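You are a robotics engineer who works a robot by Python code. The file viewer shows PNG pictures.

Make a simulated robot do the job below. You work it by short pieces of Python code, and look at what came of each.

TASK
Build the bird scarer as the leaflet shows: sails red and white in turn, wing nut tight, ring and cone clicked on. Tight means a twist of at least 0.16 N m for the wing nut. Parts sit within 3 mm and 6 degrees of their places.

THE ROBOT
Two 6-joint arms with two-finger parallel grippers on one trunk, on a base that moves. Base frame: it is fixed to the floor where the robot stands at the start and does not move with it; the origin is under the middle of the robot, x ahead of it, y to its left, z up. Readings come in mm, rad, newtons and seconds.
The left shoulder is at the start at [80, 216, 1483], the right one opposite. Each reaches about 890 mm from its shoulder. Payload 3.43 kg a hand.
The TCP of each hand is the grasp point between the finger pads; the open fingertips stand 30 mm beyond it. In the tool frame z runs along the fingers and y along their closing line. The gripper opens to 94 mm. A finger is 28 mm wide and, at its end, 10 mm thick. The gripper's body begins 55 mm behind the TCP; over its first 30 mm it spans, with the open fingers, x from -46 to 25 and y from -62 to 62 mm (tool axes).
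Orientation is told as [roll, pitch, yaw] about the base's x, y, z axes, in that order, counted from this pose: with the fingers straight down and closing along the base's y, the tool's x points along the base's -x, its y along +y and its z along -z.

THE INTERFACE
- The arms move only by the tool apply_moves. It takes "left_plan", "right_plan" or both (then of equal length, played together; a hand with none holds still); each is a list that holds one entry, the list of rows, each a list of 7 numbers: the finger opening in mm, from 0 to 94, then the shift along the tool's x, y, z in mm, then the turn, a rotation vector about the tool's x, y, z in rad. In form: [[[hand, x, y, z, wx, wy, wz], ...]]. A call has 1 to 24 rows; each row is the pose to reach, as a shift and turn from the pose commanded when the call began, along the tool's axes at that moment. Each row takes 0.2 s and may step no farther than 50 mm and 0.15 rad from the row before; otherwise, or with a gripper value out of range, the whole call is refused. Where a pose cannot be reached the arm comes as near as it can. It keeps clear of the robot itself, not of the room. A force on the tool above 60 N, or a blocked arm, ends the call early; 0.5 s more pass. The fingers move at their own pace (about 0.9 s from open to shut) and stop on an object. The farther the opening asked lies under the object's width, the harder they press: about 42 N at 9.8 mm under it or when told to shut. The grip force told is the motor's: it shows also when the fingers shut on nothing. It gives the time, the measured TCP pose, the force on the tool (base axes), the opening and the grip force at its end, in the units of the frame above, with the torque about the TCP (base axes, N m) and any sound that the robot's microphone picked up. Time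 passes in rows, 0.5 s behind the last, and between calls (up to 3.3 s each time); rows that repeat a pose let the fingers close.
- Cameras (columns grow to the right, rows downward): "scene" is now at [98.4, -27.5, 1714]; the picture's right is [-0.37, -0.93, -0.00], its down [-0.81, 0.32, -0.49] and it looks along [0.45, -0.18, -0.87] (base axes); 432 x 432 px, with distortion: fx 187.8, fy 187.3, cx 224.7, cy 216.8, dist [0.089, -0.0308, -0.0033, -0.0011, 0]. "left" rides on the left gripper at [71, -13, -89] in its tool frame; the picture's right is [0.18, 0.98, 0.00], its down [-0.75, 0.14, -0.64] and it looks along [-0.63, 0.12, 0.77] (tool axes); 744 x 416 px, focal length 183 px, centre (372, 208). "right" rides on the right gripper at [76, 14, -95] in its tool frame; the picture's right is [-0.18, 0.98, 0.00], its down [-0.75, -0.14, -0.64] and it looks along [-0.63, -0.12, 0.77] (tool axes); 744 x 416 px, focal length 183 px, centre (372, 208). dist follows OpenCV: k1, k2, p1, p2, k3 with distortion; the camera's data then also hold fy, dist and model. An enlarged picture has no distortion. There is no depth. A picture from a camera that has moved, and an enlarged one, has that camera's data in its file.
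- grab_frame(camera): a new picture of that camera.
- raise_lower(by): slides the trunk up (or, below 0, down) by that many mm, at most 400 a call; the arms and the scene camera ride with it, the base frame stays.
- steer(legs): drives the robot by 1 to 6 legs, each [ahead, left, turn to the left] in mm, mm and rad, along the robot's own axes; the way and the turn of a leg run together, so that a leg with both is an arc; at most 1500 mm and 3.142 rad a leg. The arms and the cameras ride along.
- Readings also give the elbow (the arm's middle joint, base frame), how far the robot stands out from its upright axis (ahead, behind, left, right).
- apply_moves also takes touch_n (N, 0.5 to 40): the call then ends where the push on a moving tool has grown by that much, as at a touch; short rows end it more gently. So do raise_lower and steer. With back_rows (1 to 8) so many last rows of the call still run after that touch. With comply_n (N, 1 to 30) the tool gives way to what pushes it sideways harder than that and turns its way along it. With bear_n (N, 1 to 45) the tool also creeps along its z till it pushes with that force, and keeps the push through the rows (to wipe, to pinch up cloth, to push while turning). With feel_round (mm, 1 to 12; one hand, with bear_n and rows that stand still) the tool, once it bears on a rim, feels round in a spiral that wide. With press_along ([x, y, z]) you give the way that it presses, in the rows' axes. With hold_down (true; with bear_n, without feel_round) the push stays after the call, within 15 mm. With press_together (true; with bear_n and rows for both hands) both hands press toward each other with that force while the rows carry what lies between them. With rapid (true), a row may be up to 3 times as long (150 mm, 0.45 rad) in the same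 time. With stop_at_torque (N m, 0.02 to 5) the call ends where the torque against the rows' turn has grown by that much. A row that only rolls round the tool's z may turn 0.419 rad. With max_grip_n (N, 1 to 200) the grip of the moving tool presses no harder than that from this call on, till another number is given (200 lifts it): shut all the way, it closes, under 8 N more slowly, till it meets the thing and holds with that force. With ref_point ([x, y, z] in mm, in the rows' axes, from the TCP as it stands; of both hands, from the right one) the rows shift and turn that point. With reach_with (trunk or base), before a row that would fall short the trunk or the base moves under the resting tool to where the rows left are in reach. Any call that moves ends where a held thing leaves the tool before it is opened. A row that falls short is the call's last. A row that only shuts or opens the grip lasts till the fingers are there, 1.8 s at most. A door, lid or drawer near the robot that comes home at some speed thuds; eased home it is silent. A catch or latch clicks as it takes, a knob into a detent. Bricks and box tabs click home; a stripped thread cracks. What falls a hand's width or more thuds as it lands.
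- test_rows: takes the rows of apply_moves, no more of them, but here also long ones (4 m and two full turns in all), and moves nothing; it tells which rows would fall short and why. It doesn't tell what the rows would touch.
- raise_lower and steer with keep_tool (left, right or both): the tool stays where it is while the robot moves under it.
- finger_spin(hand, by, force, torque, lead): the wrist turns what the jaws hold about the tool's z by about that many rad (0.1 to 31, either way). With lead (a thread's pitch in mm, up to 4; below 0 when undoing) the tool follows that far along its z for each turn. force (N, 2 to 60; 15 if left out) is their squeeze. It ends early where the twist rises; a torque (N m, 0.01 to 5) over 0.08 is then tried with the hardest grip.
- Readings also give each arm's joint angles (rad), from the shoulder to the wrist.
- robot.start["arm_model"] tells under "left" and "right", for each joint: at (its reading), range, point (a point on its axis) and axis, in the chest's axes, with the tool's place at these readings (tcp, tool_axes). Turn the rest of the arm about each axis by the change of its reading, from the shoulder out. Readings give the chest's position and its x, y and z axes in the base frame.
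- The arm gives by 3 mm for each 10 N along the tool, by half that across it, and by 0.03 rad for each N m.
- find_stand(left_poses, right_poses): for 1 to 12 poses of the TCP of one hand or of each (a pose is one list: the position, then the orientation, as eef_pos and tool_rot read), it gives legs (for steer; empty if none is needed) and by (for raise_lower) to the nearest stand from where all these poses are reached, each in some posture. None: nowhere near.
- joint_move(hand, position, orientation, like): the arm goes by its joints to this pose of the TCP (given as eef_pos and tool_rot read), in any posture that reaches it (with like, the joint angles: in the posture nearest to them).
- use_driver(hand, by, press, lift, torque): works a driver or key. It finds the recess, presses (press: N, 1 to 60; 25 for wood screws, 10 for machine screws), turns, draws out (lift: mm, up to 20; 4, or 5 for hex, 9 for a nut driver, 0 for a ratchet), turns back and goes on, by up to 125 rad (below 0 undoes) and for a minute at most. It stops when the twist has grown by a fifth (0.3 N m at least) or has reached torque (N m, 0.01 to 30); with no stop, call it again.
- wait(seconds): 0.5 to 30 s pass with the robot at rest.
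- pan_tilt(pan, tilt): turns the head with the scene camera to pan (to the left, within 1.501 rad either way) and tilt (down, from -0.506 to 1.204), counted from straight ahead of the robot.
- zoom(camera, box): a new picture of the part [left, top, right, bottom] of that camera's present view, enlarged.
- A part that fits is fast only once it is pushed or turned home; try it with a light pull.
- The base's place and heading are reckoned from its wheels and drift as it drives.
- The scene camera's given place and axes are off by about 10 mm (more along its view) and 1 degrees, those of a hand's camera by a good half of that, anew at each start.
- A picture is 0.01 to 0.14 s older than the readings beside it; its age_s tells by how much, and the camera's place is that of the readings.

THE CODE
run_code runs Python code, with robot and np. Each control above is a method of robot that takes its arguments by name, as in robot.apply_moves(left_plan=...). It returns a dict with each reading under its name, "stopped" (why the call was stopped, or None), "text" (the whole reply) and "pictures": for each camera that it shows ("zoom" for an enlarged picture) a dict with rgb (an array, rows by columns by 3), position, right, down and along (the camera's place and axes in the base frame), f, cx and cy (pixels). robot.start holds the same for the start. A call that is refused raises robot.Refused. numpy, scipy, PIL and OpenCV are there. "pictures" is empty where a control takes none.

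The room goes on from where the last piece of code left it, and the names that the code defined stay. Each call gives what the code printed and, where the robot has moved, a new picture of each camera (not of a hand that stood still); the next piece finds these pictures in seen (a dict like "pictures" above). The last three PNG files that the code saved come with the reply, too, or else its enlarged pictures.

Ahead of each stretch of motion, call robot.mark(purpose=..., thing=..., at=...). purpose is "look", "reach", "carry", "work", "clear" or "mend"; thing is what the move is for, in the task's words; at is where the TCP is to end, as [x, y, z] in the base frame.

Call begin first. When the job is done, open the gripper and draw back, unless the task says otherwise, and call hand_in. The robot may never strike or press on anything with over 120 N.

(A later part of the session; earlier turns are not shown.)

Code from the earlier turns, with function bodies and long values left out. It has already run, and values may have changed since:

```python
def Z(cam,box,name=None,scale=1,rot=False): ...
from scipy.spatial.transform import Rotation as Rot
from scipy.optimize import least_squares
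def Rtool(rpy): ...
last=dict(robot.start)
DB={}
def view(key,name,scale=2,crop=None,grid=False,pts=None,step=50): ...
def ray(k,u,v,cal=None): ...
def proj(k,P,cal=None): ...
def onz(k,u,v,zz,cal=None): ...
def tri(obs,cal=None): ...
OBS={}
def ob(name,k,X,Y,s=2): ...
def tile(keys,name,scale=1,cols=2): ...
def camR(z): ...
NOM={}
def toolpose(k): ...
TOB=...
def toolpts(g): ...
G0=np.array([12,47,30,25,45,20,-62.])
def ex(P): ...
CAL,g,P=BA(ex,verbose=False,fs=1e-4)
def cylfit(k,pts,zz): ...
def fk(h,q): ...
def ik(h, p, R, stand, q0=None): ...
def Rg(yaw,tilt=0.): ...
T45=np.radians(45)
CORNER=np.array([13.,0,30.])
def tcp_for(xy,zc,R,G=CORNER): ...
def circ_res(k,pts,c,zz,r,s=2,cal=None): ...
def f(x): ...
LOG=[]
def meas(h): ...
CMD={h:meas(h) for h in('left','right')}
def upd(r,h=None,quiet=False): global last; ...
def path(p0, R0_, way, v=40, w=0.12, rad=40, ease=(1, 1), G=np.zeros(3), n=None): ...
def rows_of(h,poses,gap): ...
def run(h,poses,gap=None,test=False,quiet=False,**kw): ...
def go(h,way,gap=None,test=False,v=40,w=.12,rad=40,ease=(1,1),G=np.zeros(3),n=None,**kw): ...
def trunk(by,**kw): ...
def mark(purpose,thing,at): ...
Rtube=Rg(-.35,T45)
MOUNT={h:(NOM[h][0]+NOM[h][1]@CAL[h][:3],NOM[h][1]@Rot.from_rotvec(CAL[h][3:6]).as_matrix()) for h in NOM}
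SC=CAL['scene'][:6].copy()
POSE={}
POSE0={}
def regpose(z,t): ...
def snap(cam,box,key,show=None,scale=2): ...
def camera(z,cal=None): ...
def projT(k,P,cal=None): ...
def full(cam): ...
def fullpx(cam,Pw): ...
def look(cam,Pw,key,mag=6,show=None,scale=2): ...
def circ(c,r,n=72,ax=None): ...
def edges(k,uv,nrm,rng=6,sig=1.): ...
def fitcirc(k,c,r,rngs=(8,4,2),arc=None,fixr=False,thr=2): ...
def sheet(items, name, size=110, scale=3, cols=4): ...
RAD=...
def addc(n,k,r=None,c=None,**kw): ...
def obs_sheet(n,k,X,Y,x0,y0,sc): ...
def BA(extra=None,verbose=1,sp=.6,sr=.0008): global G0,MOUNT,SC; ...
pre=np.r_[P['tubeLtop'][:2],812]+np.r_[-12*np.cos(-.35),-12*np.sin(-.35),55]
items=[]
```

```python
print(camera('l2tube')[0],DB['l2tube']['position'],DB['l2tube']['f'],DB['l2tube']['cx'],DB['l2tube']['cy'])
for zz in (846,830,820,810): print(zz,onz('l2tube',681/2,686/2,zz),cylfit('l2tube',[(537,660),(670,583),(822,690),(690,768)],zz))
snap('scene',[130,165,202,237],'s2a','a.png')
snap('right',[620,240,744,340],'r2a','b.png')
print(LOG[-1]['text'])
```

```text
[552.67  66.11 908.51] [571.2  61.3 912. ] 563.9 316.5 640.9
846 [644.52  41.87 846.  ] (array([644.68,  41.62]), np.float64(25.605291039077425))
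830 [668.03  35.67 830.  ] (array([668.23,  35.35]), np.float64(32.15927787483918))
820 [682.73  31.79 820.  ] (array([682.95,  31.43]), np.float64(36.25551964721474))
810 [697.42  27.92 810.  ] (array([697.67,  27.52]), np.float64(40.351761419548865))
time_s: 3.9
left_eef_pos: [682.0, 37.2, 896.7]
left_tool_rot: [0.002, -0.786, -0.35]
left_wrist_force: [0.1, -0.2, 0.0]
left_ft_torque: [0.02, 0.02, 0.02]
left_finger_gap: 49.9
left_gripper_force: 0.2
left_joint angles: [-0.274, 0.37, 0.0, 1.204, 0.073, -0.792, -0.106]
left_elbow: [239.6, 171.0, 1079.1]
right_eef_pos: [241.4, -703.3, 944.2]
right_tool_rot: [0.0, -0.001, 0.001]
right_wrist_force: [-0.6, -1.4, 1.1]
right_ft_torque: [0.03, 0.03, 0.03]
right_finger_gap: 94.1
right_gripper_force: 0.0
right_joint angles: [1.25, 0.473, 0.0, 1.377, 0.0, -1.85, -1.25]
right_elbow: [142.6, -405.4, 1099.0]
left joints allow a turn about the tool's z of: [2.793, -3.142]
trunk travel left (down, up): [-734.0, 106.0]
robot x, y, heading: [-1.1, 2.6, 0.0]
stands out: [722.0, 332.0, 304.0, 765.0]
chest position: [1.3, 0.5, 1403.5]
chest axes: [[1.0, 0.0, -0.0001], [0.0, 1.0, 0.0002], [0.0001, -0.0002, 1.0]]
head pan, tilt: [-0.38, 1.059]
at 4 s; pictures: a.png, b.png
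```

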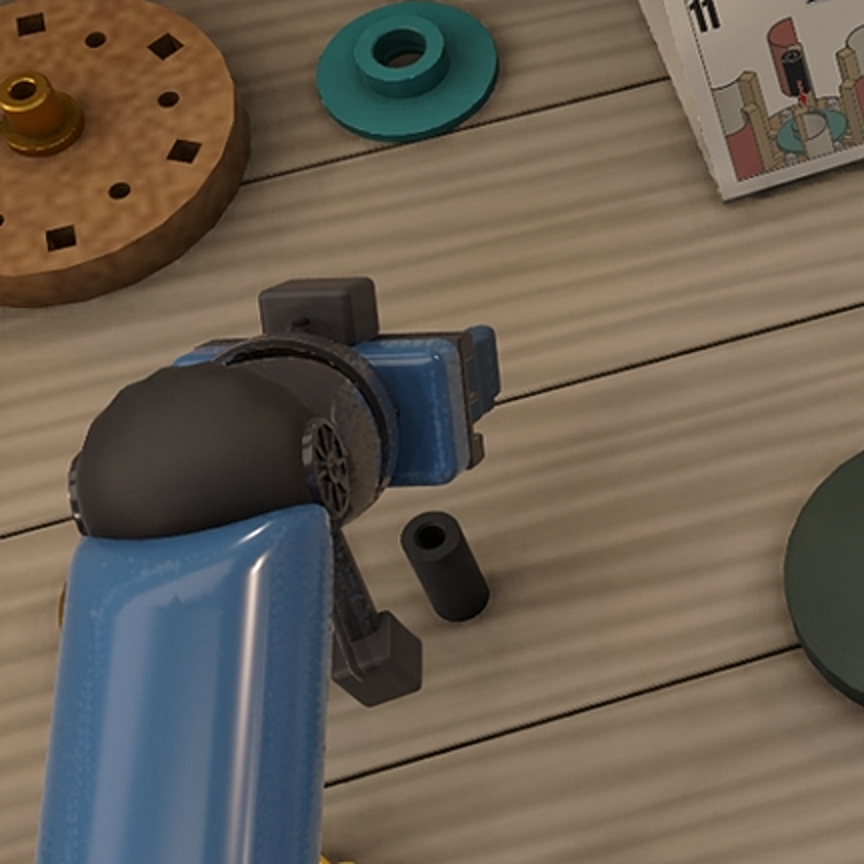

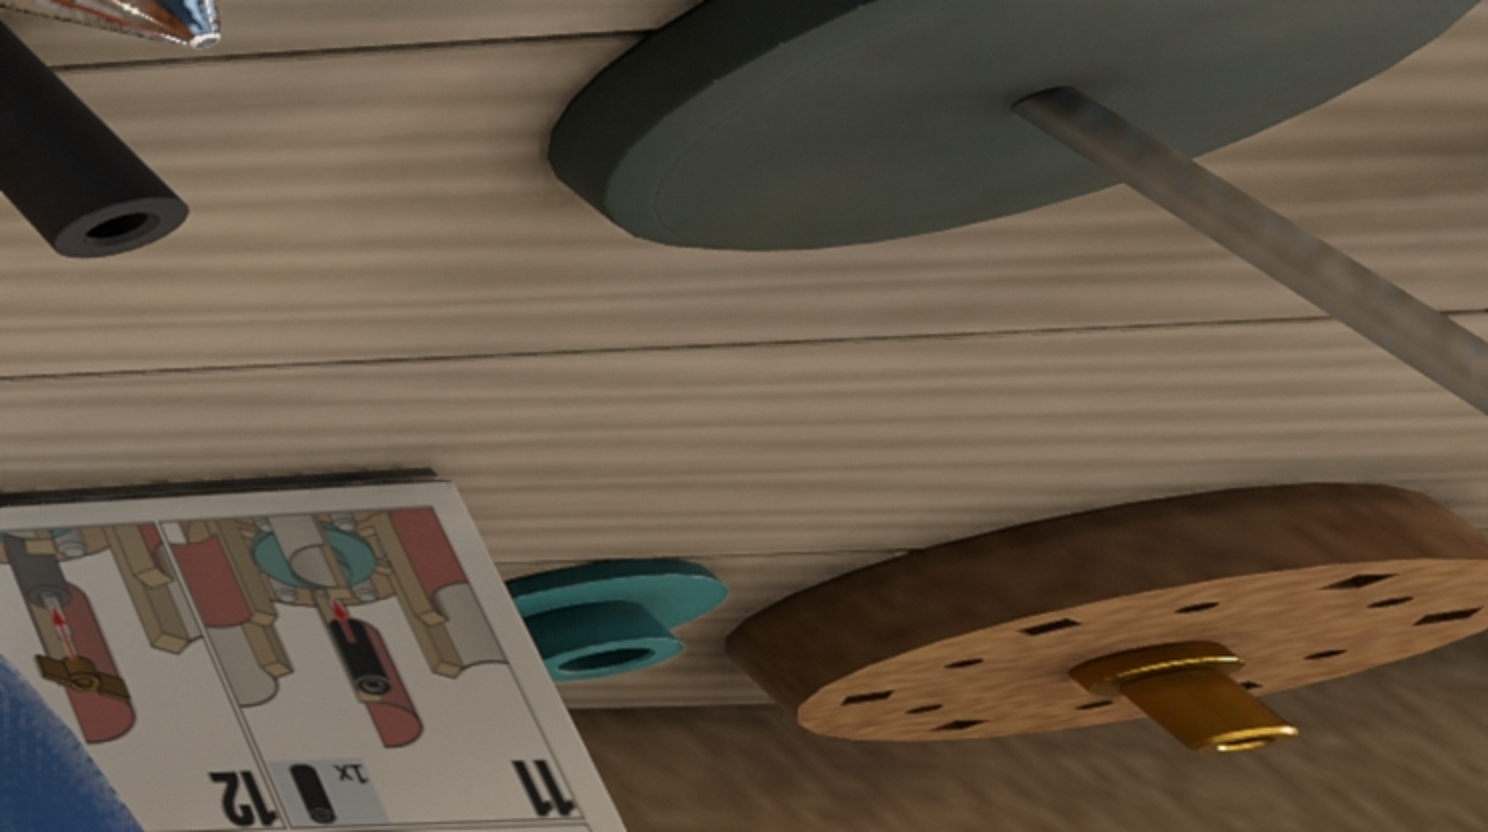

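```python
RAD['tube1']=11.9
P['tube1']=onz('l2tube',681/2,686/2,849)
items=[addc('tube1','l2tube',rngs=(10,5,2),r=12.2)]
ob('tube1','s2a',430,536)
items+=[addc('belltop','l2bell',c=onz('l2bell',546/2,628/2,826),rngs=(14,6,2)),addc('ringtop','l2_ringtop',c=onz('l2_ringtop',277+160/1.72,110+183/1.72,819),rngs=(3,2)),
 addc('nut','s2_nut',rngs=(3,2)),addc('bluetop','s2_bluetop',rngs=(3,2)),addc('ringtop','s2_ringtop',rngs=(3,2))]
obs_sheet('hubtop','l2_hubtop',1144,193,304,138,2.41);obs_sheet('hubtop','s2_hubtop',163,823,175,178,4.52)
ob('hubtop','r2a',1243,741);ob('ringtop','r2a',605,659);ob('shaftfoot','r2a',1050,99)
OBS.pop('leafc')
sheet(items,'a.png')
BA(ex)
```

```text
tube1 l2tube [640.2   42.75 849.  ] 12.16 0.25
belltop l2bell [678.18 153.65 826.  ] 22.4 0.29
ringtop l2_ringtop [935.23  -9.54 819.  ] 21.08 0.3
nut s2_nut [521.9  118.13 807.51] 9.25 0.15
bluetop s2_bluetop [563.96 280.51 821.32] 11.87 0.11
ringtop s2_ringtop [931.37  -8.45 815.91] 20.83 0.11
cost 22.3 91
scene [-3.58  7.64 -3.46] [-0.02  1.13  0.61] sd [2.37 2.48 2.25] [0.15 0.13 0.06]
left [ -0.03  -3.88 -20.96] [-0.11 -0.17  0.22] sd [0.23 0.54 1.16] [0.12 0.08 0.06]
right [-1.22  1.14  1.66] [-0.25 -0.7  -0.36] sd [0.15 0.52 1.04] [0.11 0.06 0.05]
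g [ 13.48  47.61  29.73  24.6   39.03  21.42 -64.05] [  87.14  -16.04 -102.59] [ 74.31  12.44 -94.46]
('left', 0.0) [-0.27  0.18  0.22] [ 0.01  0.   -0.01]
('left', 1.5) [0.08 0.04 0.27] [ 0.01  0.   -0.01]
('left', 3.9) [-0.11 -0.29 -0.52] [-0.    0.01  0.  ]
('right', 0.0) [0.19 0.23 0.43] [ 0.    0.   -0.02]
('right', 1.5) [-0.18  0.07 -0.23] [-0.01  0.01  0.01]
('right', 3.9) [ 0.33 -0.28 -0.12] [ 0.01 -0.03  0.02]
shafttop [ 563.7  -150.22 1028.6 ] [0.81 0.67 1.15] [0.4 0.2 0.  0.2]
shaftfoot [ 563.55 -150.18  818.81] [0.9  0.58 0.88] [0.3 1.  1.1 1.1]
tubeLtop [704.11  27.53 849.42] [0.93 0.56 0.93] [0.5 0.9 1.6 0.5 0.3]
washer [476.31  50.31 813.66] [1.06 0.59 1.76] [0.5 0.5 0.2 0.4]
nut [521.04 117.69 810.28] [1.07 0.81 1.77] [0.1 0.5 0.2 0.1]
tubeRtop [ 527.71 -378.05  849.79] [1.13 0.78 1.07] [0.5 1.1 0.5 0.2]
conetip [ 447.84 -408.12  857.1 ] [1.2  0.91 1.24] [0.4 0.2]
pin5 [ 427.62 -753.16  884.11] [1.69 0.73 1.63] [0.3 0.1]
pin4 [ 430.61 -703.47  884.09] [1.7  0.63 1.65] [0.4 0.1]
pin3 [ 433.6  -653.17  884.11] [1.67 0.62 1.63] [0.3 0.2]
pin2 [ 436.56 -603.19  884.14] [1.63 0.7  1.61] [0.4 0.1]
prackc [ 409.14 -776.81  834.23] [2.22 1.07 2.7 ] [0.4 0.2]
hubtop [935.67 153.53 851.11] [1.52 1.04 0.95] [0.3 1.3 0.2 0.4 1. ]
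ringtop [928.8   -8.61 820.15] [1.23 0.69 0.96] [0.2 0.2 0.4 0.5 0.2]
bluetop [562.64 279.52 824.21] [1.15 1.37 1.7 ] [0.1 0.2 0.3]
belltop [672.16 151.29 828.44] [1.08 1.04 1.07] [0.3 0.2 0.1]
tube1 [635.34  43.75 850.68] [1.79 0.64 1.47] [0.  0.2]
at 4 s; pictures: a.png
```

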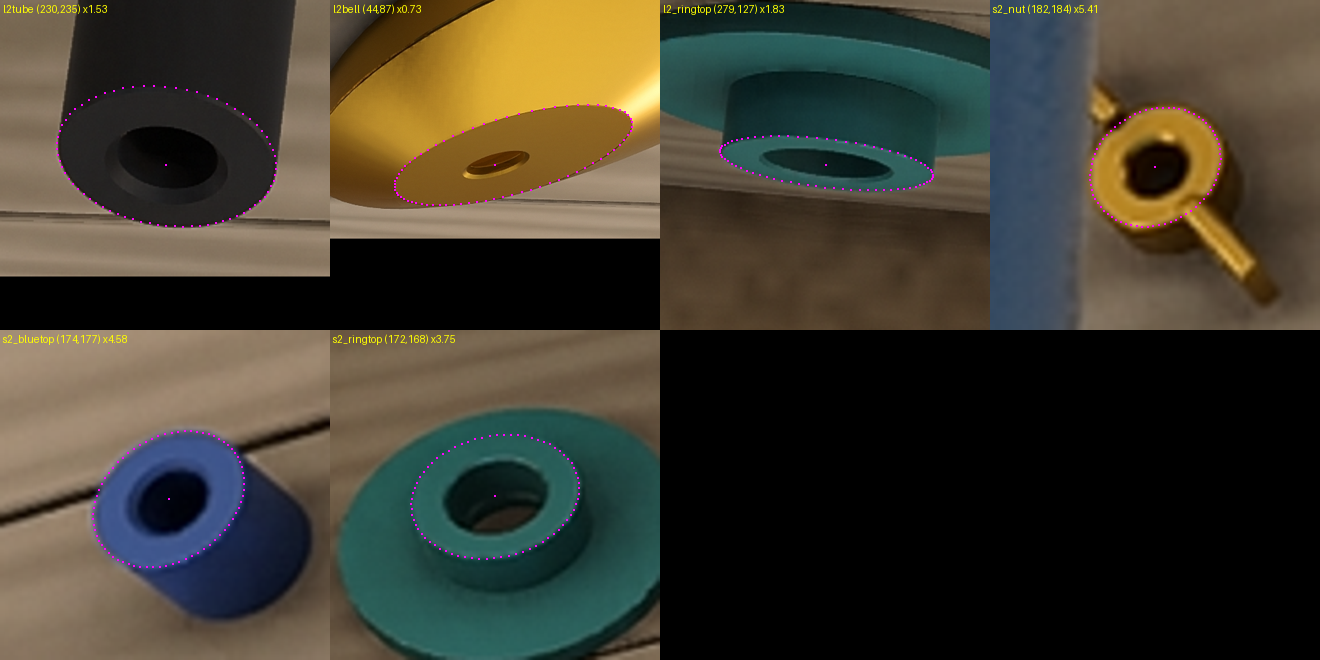

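```python
snap('left',[300,160,424,230],'lfc','a.png')
look('scene',P['tubeRtop']-[0,0,20],'s2_tubeR');look('scene',P['tube1']-[0,0,20],'s2_tube1');look('right',P['tubeRtop']-[0,0,20],'r2_tubeR',mag=5)
look('scene',P['bluetop']-[0,0,10],'s2_blue')
def hgt(k,c,r,arc,z0):
    # height of a lower rim on the same axis
    n=72;sel=((np.arange(n)*5-arc[0])%360)<=((arc[1]-arc[0])%360);zz=z0
    for rng in(6,3):
        uv=proj(k,circ([c[0],c[1],zz],r,n));t=np.roll(uv,-1,0)-np.roll(uv,1,0);t/=np.linalg.norm(t,axis=1)[:,None];nr=np.c_[t[:,1],-t[:,0]]
        e,st=edges(k,uv,nr,rng);ok=(st>2)&sel
        zz=least_squares(lambda x:((proj(k,circ([c[0],c[1],x[0]],r,n))-e)*nr).sum(1)[ok],[zz],loss='cauchy').x[0]
    return zz
def facing(k,c,half=50):
    o=camera(k)[0];a=np.degrees(np.arctan2(o[1]-c[1],o[0]-c[0]));return(a-half,a+half)
items=[]
for k,n in(('s2_tubeR','tubeRtop'),('s2_tube1','tube1'),('r2_tubeR','tubeRtop'),('l2tube','tube1'),('s2_blue','bluetop'),('l1_bluetop','bluetop')):
    c,r,e=fitcirc(k,P[n],11.9,rngs=(4,2));zb=hgt(k,c,r,facing(k,c),803.5);print(k,c,r,zb,c[2]-zb)
    m=c.copy();m[2]=(c[2]+zb)/2;cs=[circ(c,r),circ([c[0],c[1],zb],r)];items.append((k,m,cs,k,int(np.ptp(proj(k,np.vstack(cs)),axis=0).max()*1.2+20)))
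sheet(items,'b.png',cols=3)
```

```text
s2_tubeR [ 528.15 -378.29  849.79] 11.874010010281689 800.0999500019518 49.68671825841659
s2_tube1 [635.43  43.52 850.68] 11.868204117642323 801.2535739701416 49.423216184225225
r2_tubeR [ 528.89 -378.17  849.79] 11.946962576035832 803.5 46.2866682603684
l2tube [635.34  43.76 850.68] 11.81265873725819 802.1885158919271 48.488274262439745
s2_blue [562.85 279.63 824.21] 11.870442455691306 799.4196113767756 24.791812254624233
l1_bluetop [562.62 279.5  824.21] 11.78018381536222 803.0806087911802 21.130814840219614
at 4 s; pictures: a.png, b.png
```

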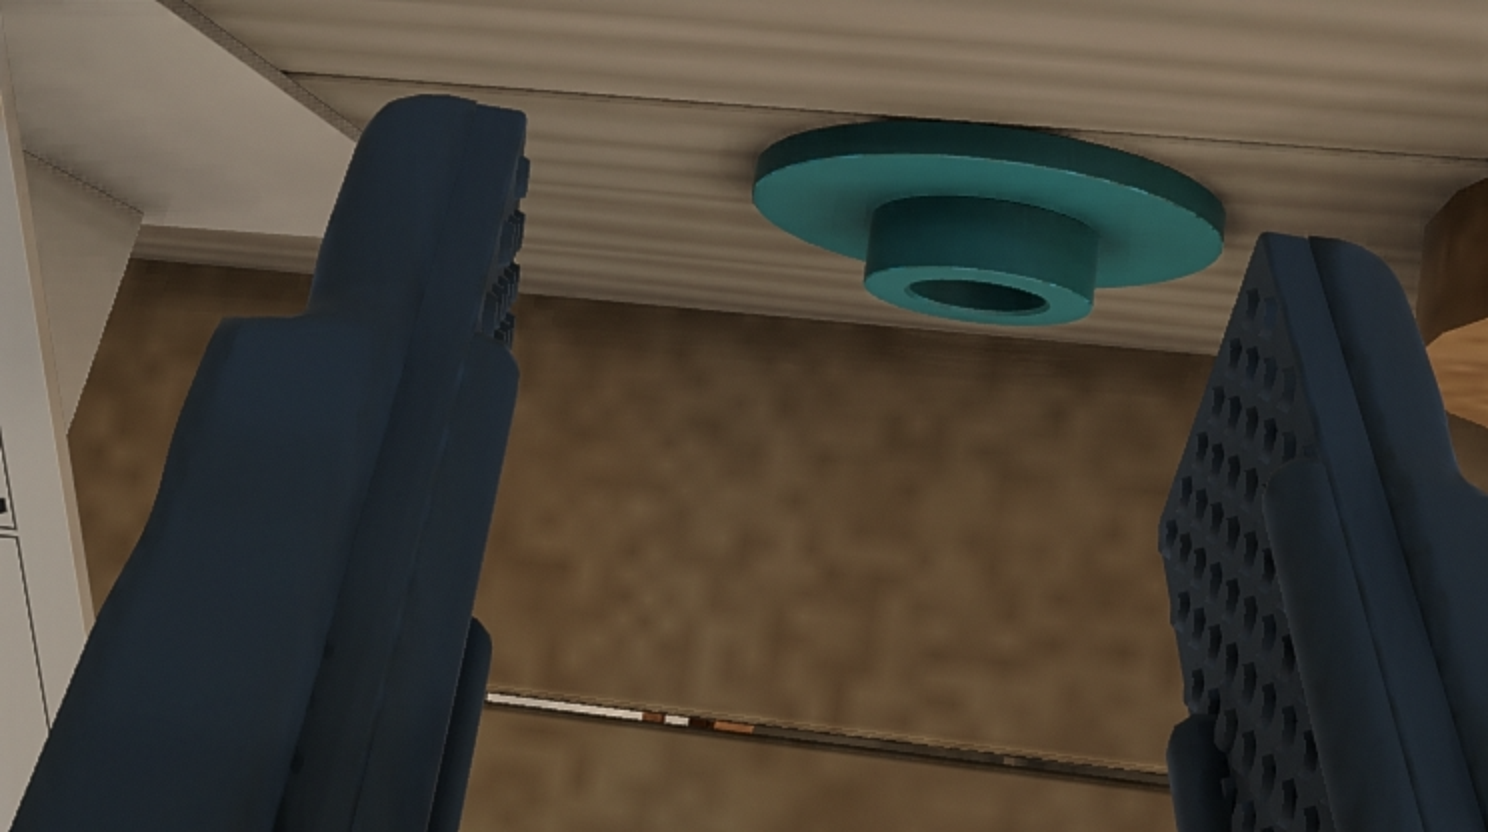

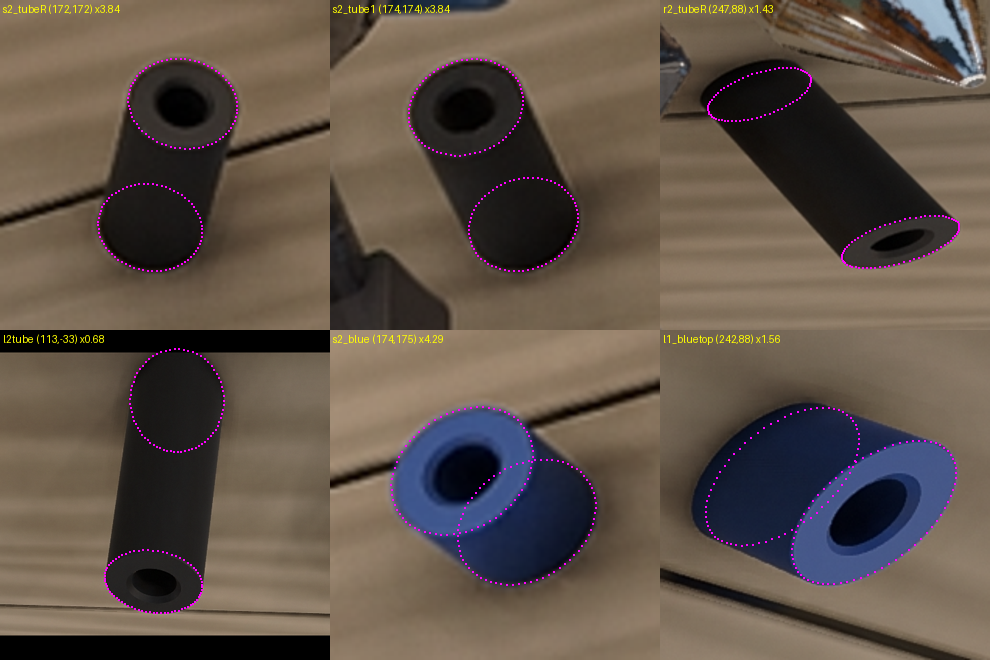

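```python
TOB+=[('tn',-1,'lfc',526/2,113/2),('tn',1,'lfc',1263/2,233/2),('tf',1,'lfc',1158/2,533/2)]
KGAP={'lfc':49.9}
def BA(extra=None,verbose=1,sp=.6,sr=.0008,show=None):
    global MOUNT,SC,G0
    names=list(OBS);P0=np.array([P[n] if n in P else tri(OBS[n])[0] for n in names])
    pids=sorted({DB[k]['pid'] for n in names for k,_,_ in OBS[n] if DB[k]['cam']!='scene'})
    def unpack(x):
        M={h:(NOM[h][0]+NOM[h][1]@x[6+6*i:9+6*i],NOM[h][1]@Rot.from_rotvec(x[9+6*i:12+6*i]).as_matrix()) for i,h in enumerate(('left','right'))}
        d=x[25:25+6*len(pids)].reshape(-1,6);PO=dict(POSE0);Rs=Rot.from_rotvec(d[:,3:]).as_matrix()
        for i,q in enumerate(pids): PO[q]=(POSE0[q][0]+d[i,:3],Rs[i]@POSE0[q][1])
        return (M,x[:6],PO),x[18:25],d,dict(zip(names,x[25+6*len(pids):].reshape(-1,3)))
    def res(x):
        cal,g,d,Q=unpack(x);r=[]
        r+=list(x[:18]/np.r_[6,6,14,.012,.012,.012,[3.5,3.5,15,.007,.007,.007]*2])
        r+=[(g[1]-47.5)/1.,(g[2]-30)/.7];r+=list((d/([sp]*3+[sr]*3)).ravel())
        T=toolpts(g)
        for n,sg,k,u,v in TOB: r+=list((projT(k,(T[n]-[0,(94-KGAP.get(k,94))/2,0])*[1,sg,1],cal)-[u,v])/(1.5 if n[0]=='t' else .7))
        for n in names:
            for k,u,v in OBS[n]: r+=list((proj(k,Q[n],cal)-[u,v])/1.0)
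            if len(OBS[n])<2: r.append((Q[n][2]-P[n][2])/2)
        if extra: r+=extra(Q)
        return np.array(r)
    m0=[np.r_[NOM[h][1].T@(MOUNT[h][0]-NOM[h][0]),Rot.from_matrix(NOM[h][1].T@MOUNT[h][1]).as_rotvec()] for h in('left','right')]
    x0=np.r_[SC,m0[0],m0[1],G0,np.zeros(6*len(pids)),P0.ravel()]
    s=least_squares(res,x0,x_scale='jac',max_nfev=8)
    cal,g,d,Q=unpack(s.x);sd=np.sqrt(np.diag(np.linalg.pinv(s.jac.T@s.jac)))
    MOUNT,SC,G0=cal[0],cal[1],g;POSE.update(cal[2]);P.update(Q);o=25+6*len(pids)
    print('cost',round(s.cost,1),len(s.fun)-len(s.x))
    if verbose:
        for i,c in enumerate(('scene','left','right')): print(c,s.x[6*i:6*i+3],np.degrees(s.x[6*i+3:6*i+6]),'sd',sd[6*i:6*i+3],np.degrees(sd[6*i+3:6*i+6]))
        print('g',g,MOUNT['left'][0],MOUNT['right'][0])
        for i,q in enumerate(pids):
            if show is None or q[1]==last['time_s']: print(q,d[i,:3],np.degrees(d[i,3:]))
    for i,n in enumerate(names):
        if (verbose and show is None) or (show and n in show): print(n,P[n],sd[o+3*i:o+3+3*i],np.array([np.linalg.norm(proj(k,P[n])-[u,v]) for k,u,v in OBS[n]]).round(1))
def ex(Q):
    r=list((Q['shafttop']-Q['shaftfoot'])[:2]/.3)
    r+=[(Q['pin%d'%i][2]-Q['pin5'][2])/.3 for i in(2,3,4)]
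    r+=[(Q['tube1'][2]-Q['tubeLtop'][2])/.1,(Q['tubeRtop'][2]-Q['tubeLtop'][2])/.1,(Q['tubeLtop'][2]-Q['bluetop'][2]-24.8)/.4]
    return r
BA(ex)
print('pose-cmd',POSE[('left',3.9)][0]-CMD['left'][0])
```

```text
cost 23.3 100
scene [-2.69  7.35 -4.01] [-0.05  1.09  0.59] sd [2.12 2.31 1.72] [0.14 0.12 0.06]
left [ -0.12  -3.92 -22.38] [-0.1  -0.14  0.2 ] sd [0.21 0.49 0.83] [0.1  0.08 0.06]
right [-1.18  1.19  0.45] [-0.23 -0.71 -0.37] sd [0.13 0.48 0.76] [0.1  0.05 0.05]
g [ 13.67  48.11  30.    24.69  39.54  21.7  -64.59] [  88.04  -16.3  -103.65] [ 75.03  12.62 -95.42]
('left', 0.0) [-0.32  0.27  0.14] [ 0.02 -0.   -0.01]
('left', 1.5) [0.   0.11 0.21] [ 0.01  0.   -0.01]
('left', 3.9) [ 0.06 -0.37 -0.25] [-0. -0. -0.]
('right', 0.0) [0.19 0.18 0.41] [ 0.01  0.01 -0.02]
('right', 1.5) [-0.2   0.01 -0.35] [-0.01  0.01  0.01]
('right', 3.9) [ 0.33 -0.26 -0.13] [ 0.   -0.02  0.02]
shafttop [ 562.71 -150.23 1029.68] [0.64 0.55 0.95] [0.3 0.3 0.  0.3]
shaftfoot [ 562.62 -150.22  819.53] [0.69 0.52 0.8 ] [0.2 1.  1.  1.1]
tubeLtop [703.17  27.51 850.18] [0.82 0.52 0.77] [0.6 0.9 1.5 0.6 0.4]
washer [475.23  50.15 814.86] [0.81 0.57 1.45] [0.5 0.5 0.3 0.5]
nut [519.89 117.54 811.44] [0.81 0.76 1.45] [0.1 0.4 0.1 0.1]
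tubeRtop [ 527.15 -377.77  850.19] [0.86 0.59 0.78] [0.6 1.1 0.8 0.3]
conetip [ 447.12 -407.94  857.79] [1.01 0.8  1.09] [0.5 0.3]
pin5 [ 427.31 -753.17  884.5 ] [1.45 0.73 1.34] [0.3 0.2]
pin4 [ 430.29 -703.4   884.48] [1.45 0.63 1.37] [0.4 0.1]
pin3 [ 433.24 -653.02  884.51] [1.41 0.59 1.35] [0.3 0.2]
pin2 [ 436.18 -602.97  884.55] [1.36 0.63 1.32] [0.5 0.2]
prackc [ 409.02 -776.99  834.22] [1.99 1.05 2.4 ] [0.4 0.2]
hubtop [935.07 153.99 851.37] [1.36 0.93 0.87] [0.4 1.3 0.1 0.2 1. ]
ringtop [928.05  -8.36 820.46] [1.12 0.67 0.88] [0.1 0.1 0.1 0.5 0.3]
bluetop [561.4  279.32 825.39] [0.86 0.93 0.85] [0.1 0.1 0.3]
belltop [671.45 151.88 828.4 ] [0.95 0.88 0.97] [0.3 0.1 0.2]
tube1 [635.35  43.62 850.18] [1.04 0.52 0.78] [0.1 0.2]
pose-cmd [-1.14 -0.46  0.38]
at 4 s; pictures: none, as the robot has not moved
```

```python
ZT=800.
g=np.r_[P['tube1'][:2]+[.6,.2],815]
mark('reach','first black tube',g-Rtube@CORNER)
ps=path(*CMD['left'],[(g+[3,-1,22],Rtube),(g,Rtube)],v=25,rad=20,G=CORNER)
run('left',ps+[ps[-1]],gap=[50]*len(ps)+[12]);
snap('left',[300,130,480,245],'l3','a.png')
```

```text
t 6.3 stopped: None
  left [625.1, 47.5, 845.1] [0.001, -0.786, -0.349] F [-0.5, 0.5, 2.7] T [-0.01, -0.02, 0.01] gap 22.0 41.2 q [-0.284, 0.213, 0.0, 1.271, 0.07, -0.698, -0.099]
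  chest [0.9, 0.4, 1403.5] [-1.1, 2.6, 0.0]
  > left joints allow a turn about the tool's z of: [2.793, -3.142]
  meas-cmd [ 0.44 -0.44 -0.31] [ 0.03 -0.05  0.1 ]
at 6 s; pictures: scene, left, a.png
```

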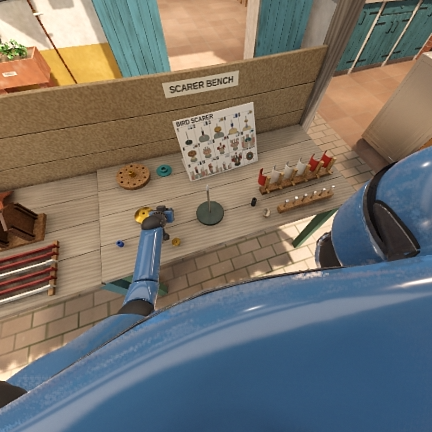

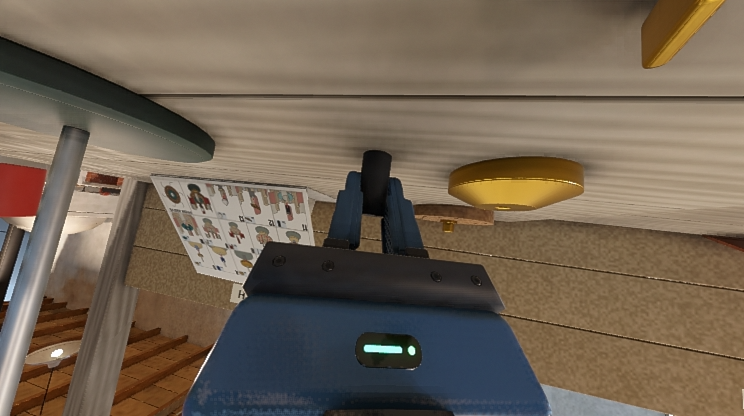

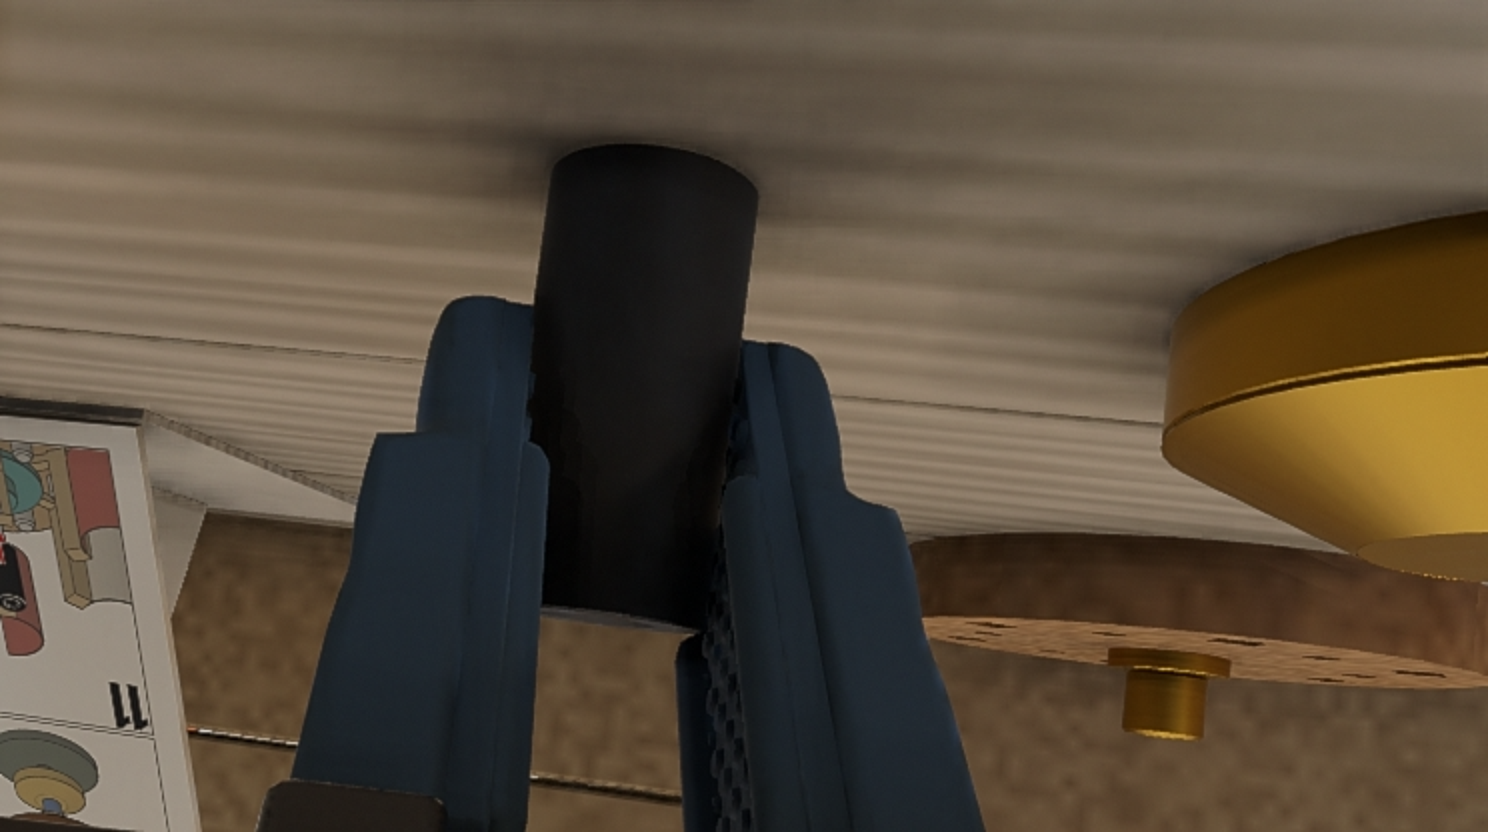

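```python
c,r,e=fitcirc('l3',[635.4,43.6,800],11.9,rngs=(8,4,2),arc=facing('l3',P['tube1'],85),fixr=True);print(c,r,e)
p,R=POSE[DB['l3']['pid']];print('tube bottom in tool',R.T@(c-p),'corner',p+R@CORNER)
TB=R.T@(c-p)
snap('left',[440,140,600,225],'l3bell')
b=P['belltop'];its=[]
for zz,rr in((800,45),(815.5,45)):
    c2,r2,e=fitcirc('l3bell',[b[0],b[1],zz],rr,rngs=(8,4,2),arc=facing('l3bell',b,88));print(zz,c2,r2,e);its.append(circ(c2,r2))
view('l3bell','a.png',pts=proj('l3bell',np.vstack(its)))
S=P['shafttop'][:2].copy();Rs=Rg(-.6,T45)
way=[(np.r_[633,38,930],Rtube),(np.r_[600,-50,1075],Rg(-.5,T45)),(np.r_[S,1052],Rs)]
mark('carry','first black tube',np.r_[S,835]-Rs@CORNER)
go('left',way,G=CORNER,rad=70,gap=12);
```

```text
[633.62  43.26 800.  ] 11.9 0.2507884434398322
tube bottom in tool [25.89 -0.18 39.14] corner [636.17  42.52 815.58]
800 [669.17 151.   800.  ] 45.17929082694589 0.2426266907767447
815.5 [669.98 151.31 815.5 ] 45.63328595959892 0.1659871079229064
t 9.3 stopped: None
  left [554.2, -142.9, 1080.5] [0.0, -0.781, -0.596] F [0.2, -0.8, 0.2] T [0.02, -0.01, -0.01] gap 22.0 40.9 q [-0.665, 0.374, 0.0, 1.792, -0.049, -1.384, 0.059]
  chest [1.4, 0.3, 1403.5] [-1.1, 2.6, 0.0]
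  > left joints allow a turn about the tool's z of: [2.967, -2.967]
  meas-cmd [ 1.41  0.54 -1.91] [0.14 0.21 0.23]
at 9 s; pictures: scene, left, a.png
```

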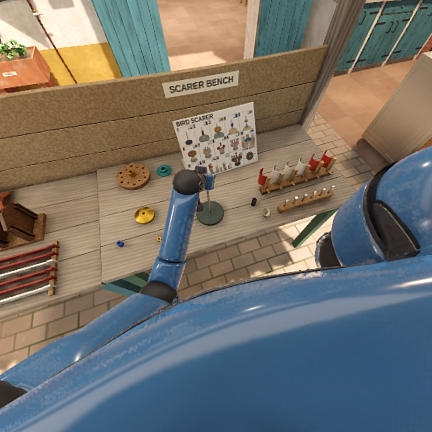

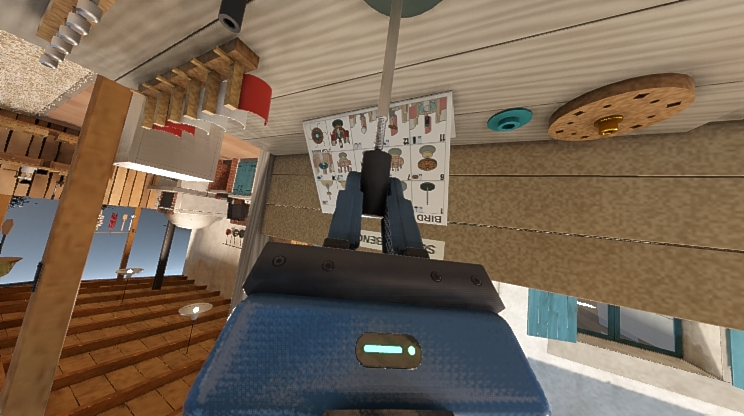

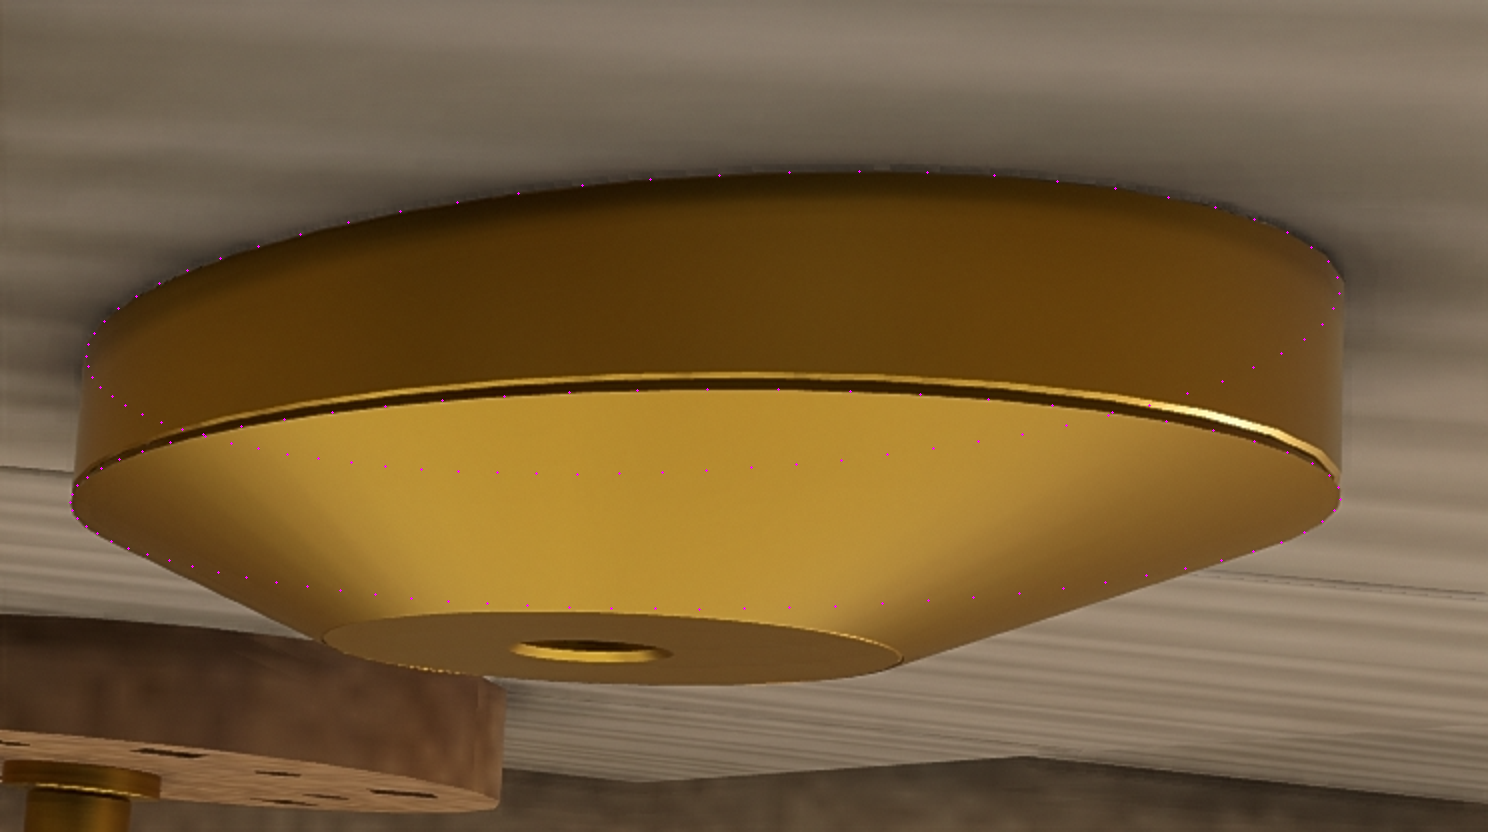

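```python
snap('left',[318,105,442,175],'l4','a.png')
full('right');print(fullpx('right',np.r_[S,1035]))
look('scene',np.r_[S,1040],'s4',show='b.png')
snap('left',[330,0,470,110],'l4b','c.png')
print(POSE[DB['l4']['pid']][0]-CMD['left'][0], DB['l4']['tp']-CMD['left'][0])
```

```text
[975.09 431.18]
[ 0.96 -0.37 -2.02] [ 1.41  0.54 -1.91]
at 9 s; pictures: a.png, b.png, c.png
```

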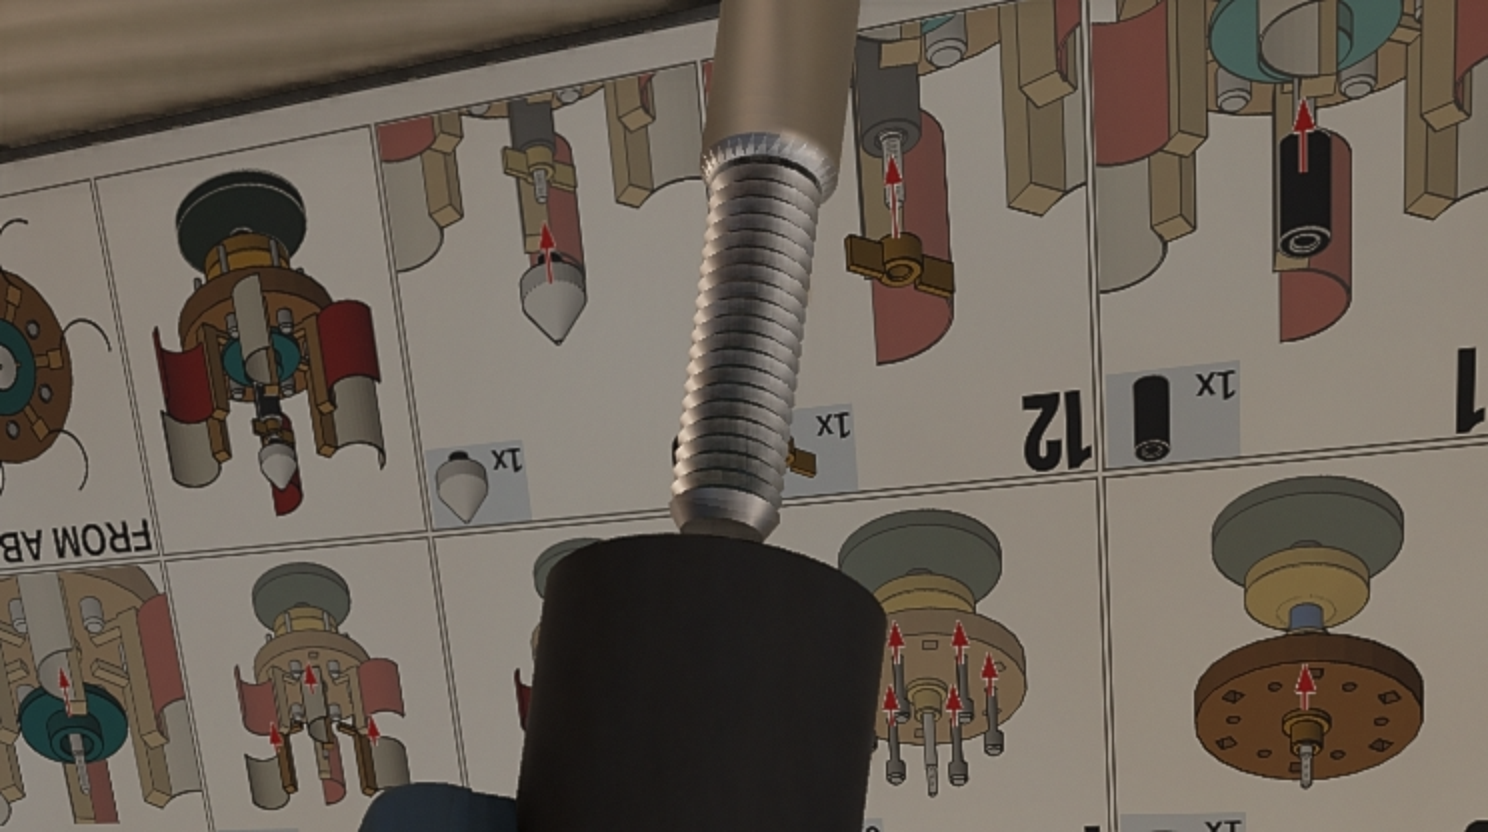

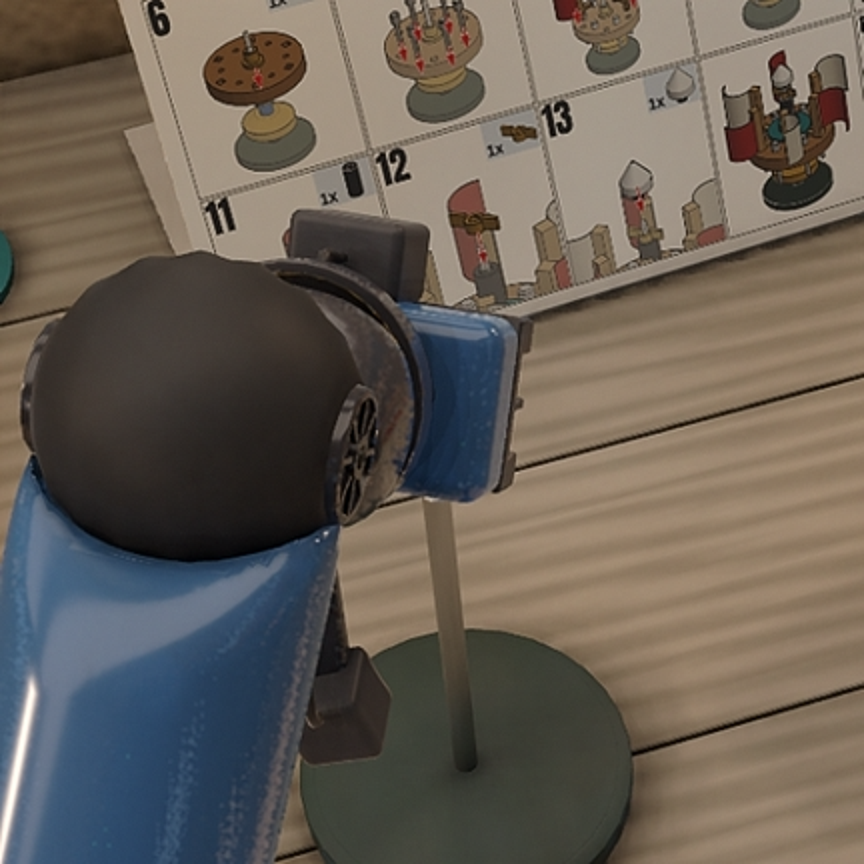

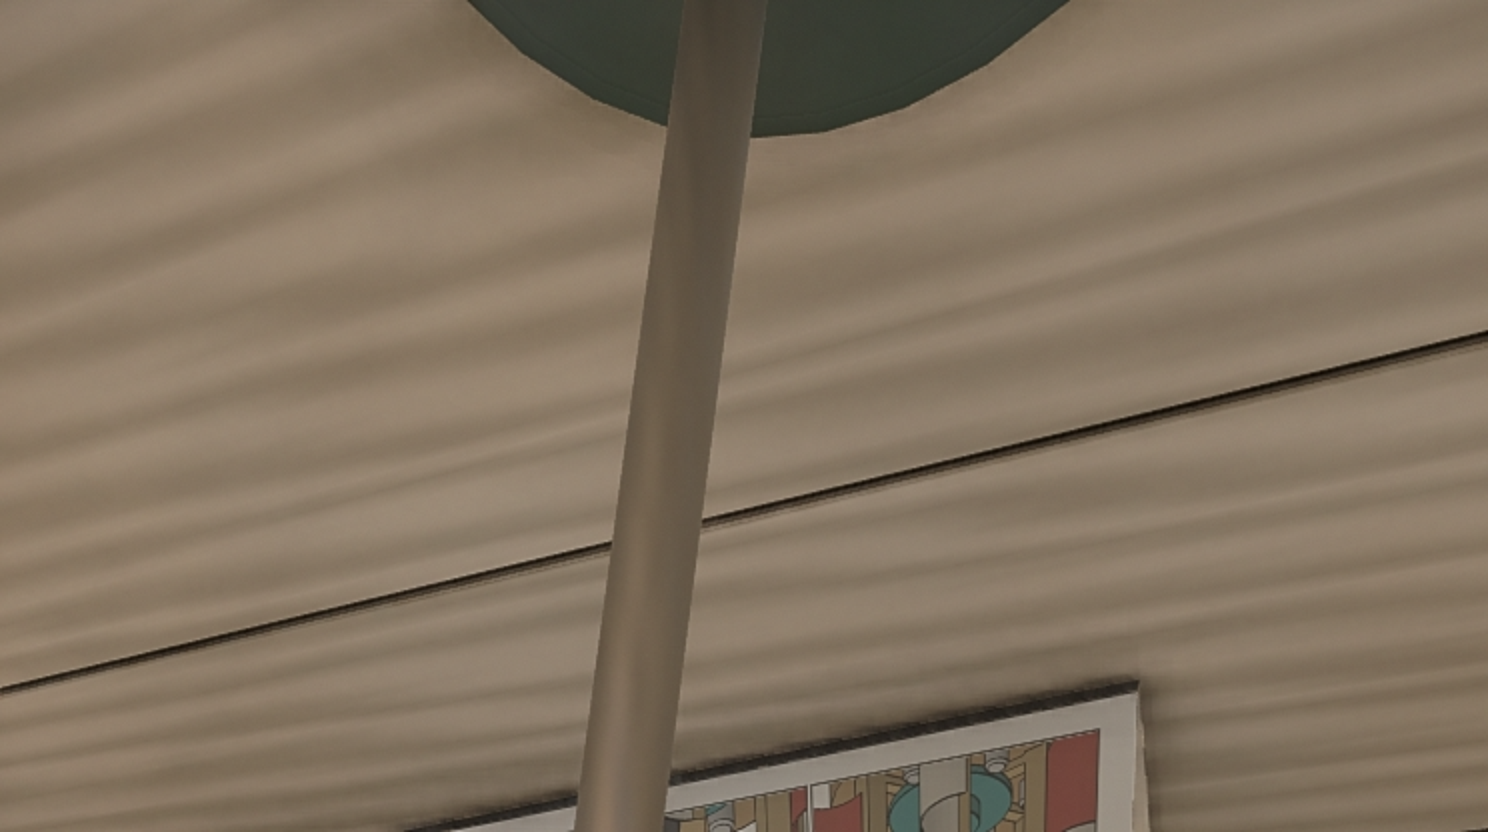

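```python
def sil(k,c,r,zs,lean=(0,0),z0=0):
    o=camera(k)[0];out=[]
    for sg in(-1,1):
        pts=[]
        for zz in zs:
            cc=np.array(c[:2])+np.array(lean)*(zz-z0);d=cc-o[:2];D=np.linalg.norm(d);a=np.arctan2(d[1],d[0])+sg*np.arcsin(r/D);L=np.sqrt(D*D-r*r)
            pts.append([o[0]+L*np.cos(a),o[1]+L*np.sin(a),zz])
        out.append(np.array(pts))
    return out
def fitcyl(k,c,r,z0,z1,mode='r',rngs=(10,4,2),n=30,lean=False):
    # mode 'r': distance fixed, radius free; 'd': radius fixed, distance free
    o=camera(k)[0];d=np.array(c[:2])-o[:2];d/=np.linalg.norm(d);t=np.array([-d[1],d[0]]);zs=np.linspace(z0,z1,n);c=np.array(c[:2],float)
    def mod(x):
        cc=c+t*x[0]+(d*x[1] if mode=='d' else 0);rr=r+(x[1] if mode=='r' else 0)
        return cc,rr,sil(k,cc,rr,zs,t*x[2]*lean,z0)
    x=np.zeros(3)
    for rng in rngs:
        L=[proj(k,s) for s in mod(x)[2]];uv=np.vstack(L);nr=np.vstack([np.tile((lambda q:np.r_[q[1],-q[0]]/np.linalg.norm(q))(l[-1]-l[0]),(n,1)) for l in L])
        e,st=edges(k,uv,nr,rng);ok=st>2
        s=least_squares(lambda x:np.r_[((proj(k,np.vstack(mod(x)[2]))-e)*nr).sum(1)[ok],x[2]*1e-3],x,loss='cauchy',f_scale=max(rng/6,.3));x=s.x
    cc,rr,L=mod(x);return cc,rr,np.degrees(x[2]),np.median(abs(s.fun)),np.vstack(L)
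for k,z0,z1 in(('l0c',850,995),('l4b',860,995),('l4',996,1003),('r2a',840,900)):
    print(k,*fitcyl(k,S,5,z0,z1,lean=z1-z0>20)[:4])
p,R=POSE[DB['l4']['pid']];tb=p+R@TB;print('tube bottom pred',tb,'corner',p+R@CORNER)
a=fitcyl('l4',tb,11.9,tb[2]+1,tb[2]+13);print(a[:4])
b=fitcyl('l4',S,5,996,1003)
c1=fitcirc('l4',tb,11.9,arc=facing('l4',tb,80),fixr=True);print(c1)
c2=fitcirc('l4',np.r_[S,1029.7],3.,arc=facing('l4',S,85),fixr=True);print(c2)
view('l4','a.png',pts=proj('l4',np.vstack([a[4],b[4],circ(*c1[:2]),circ(*c2[:2]),circ(np.r_[S,1029.7],3),circ(np.r_[S,1004],5)])))
print(fitcyl('l2tube',P['tube1'],11.9,808,845)[:4],fitcyl('l3',P['tube1'],11.9,801,813)[:4])
```

```text
l0c [ 563.06 -150.12] 4.96734026243594 -0.08171753856749311 0.1344013912711208
l4b [ 562.8  -150.05] 4.9622962305932585 -0.053734036999355875 0.10816292423898838
l4 [ 562.92 -149.82] 5.423487286241246 0.0 0.34084736633425244
r2a [ 562.99 -150.44] 4.9450050159649 0.11277876861736505 0.081713386925511
tube bottom pred [ 561.22 -149.1  1034.37] corner [ 563.58 -150.48 1049.93]
(array([ 561.21, -149.13]), np.float64(11.855762342567166), np.float64(0.0), np.float64(0.09966549692088542))
(array([ 561.32, -149.24, 1034.37]), 11.9, np.float64(0.25593747876744494))
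(array([ 563.1 , -149.27, 1029.7 ]), 3.0, np.float64(0.5072350535204571))
(array([635.34,  43.58]), np.float64(11.936470221530023), np.float64(0.0), np.float64(0.03874225354871058)) (array([635.17,  42.86]), np.float64(11.95655856826066), np.float64(0.0), np.float64(0.0491295647269896))
at 9 s; pictures: a.png
```

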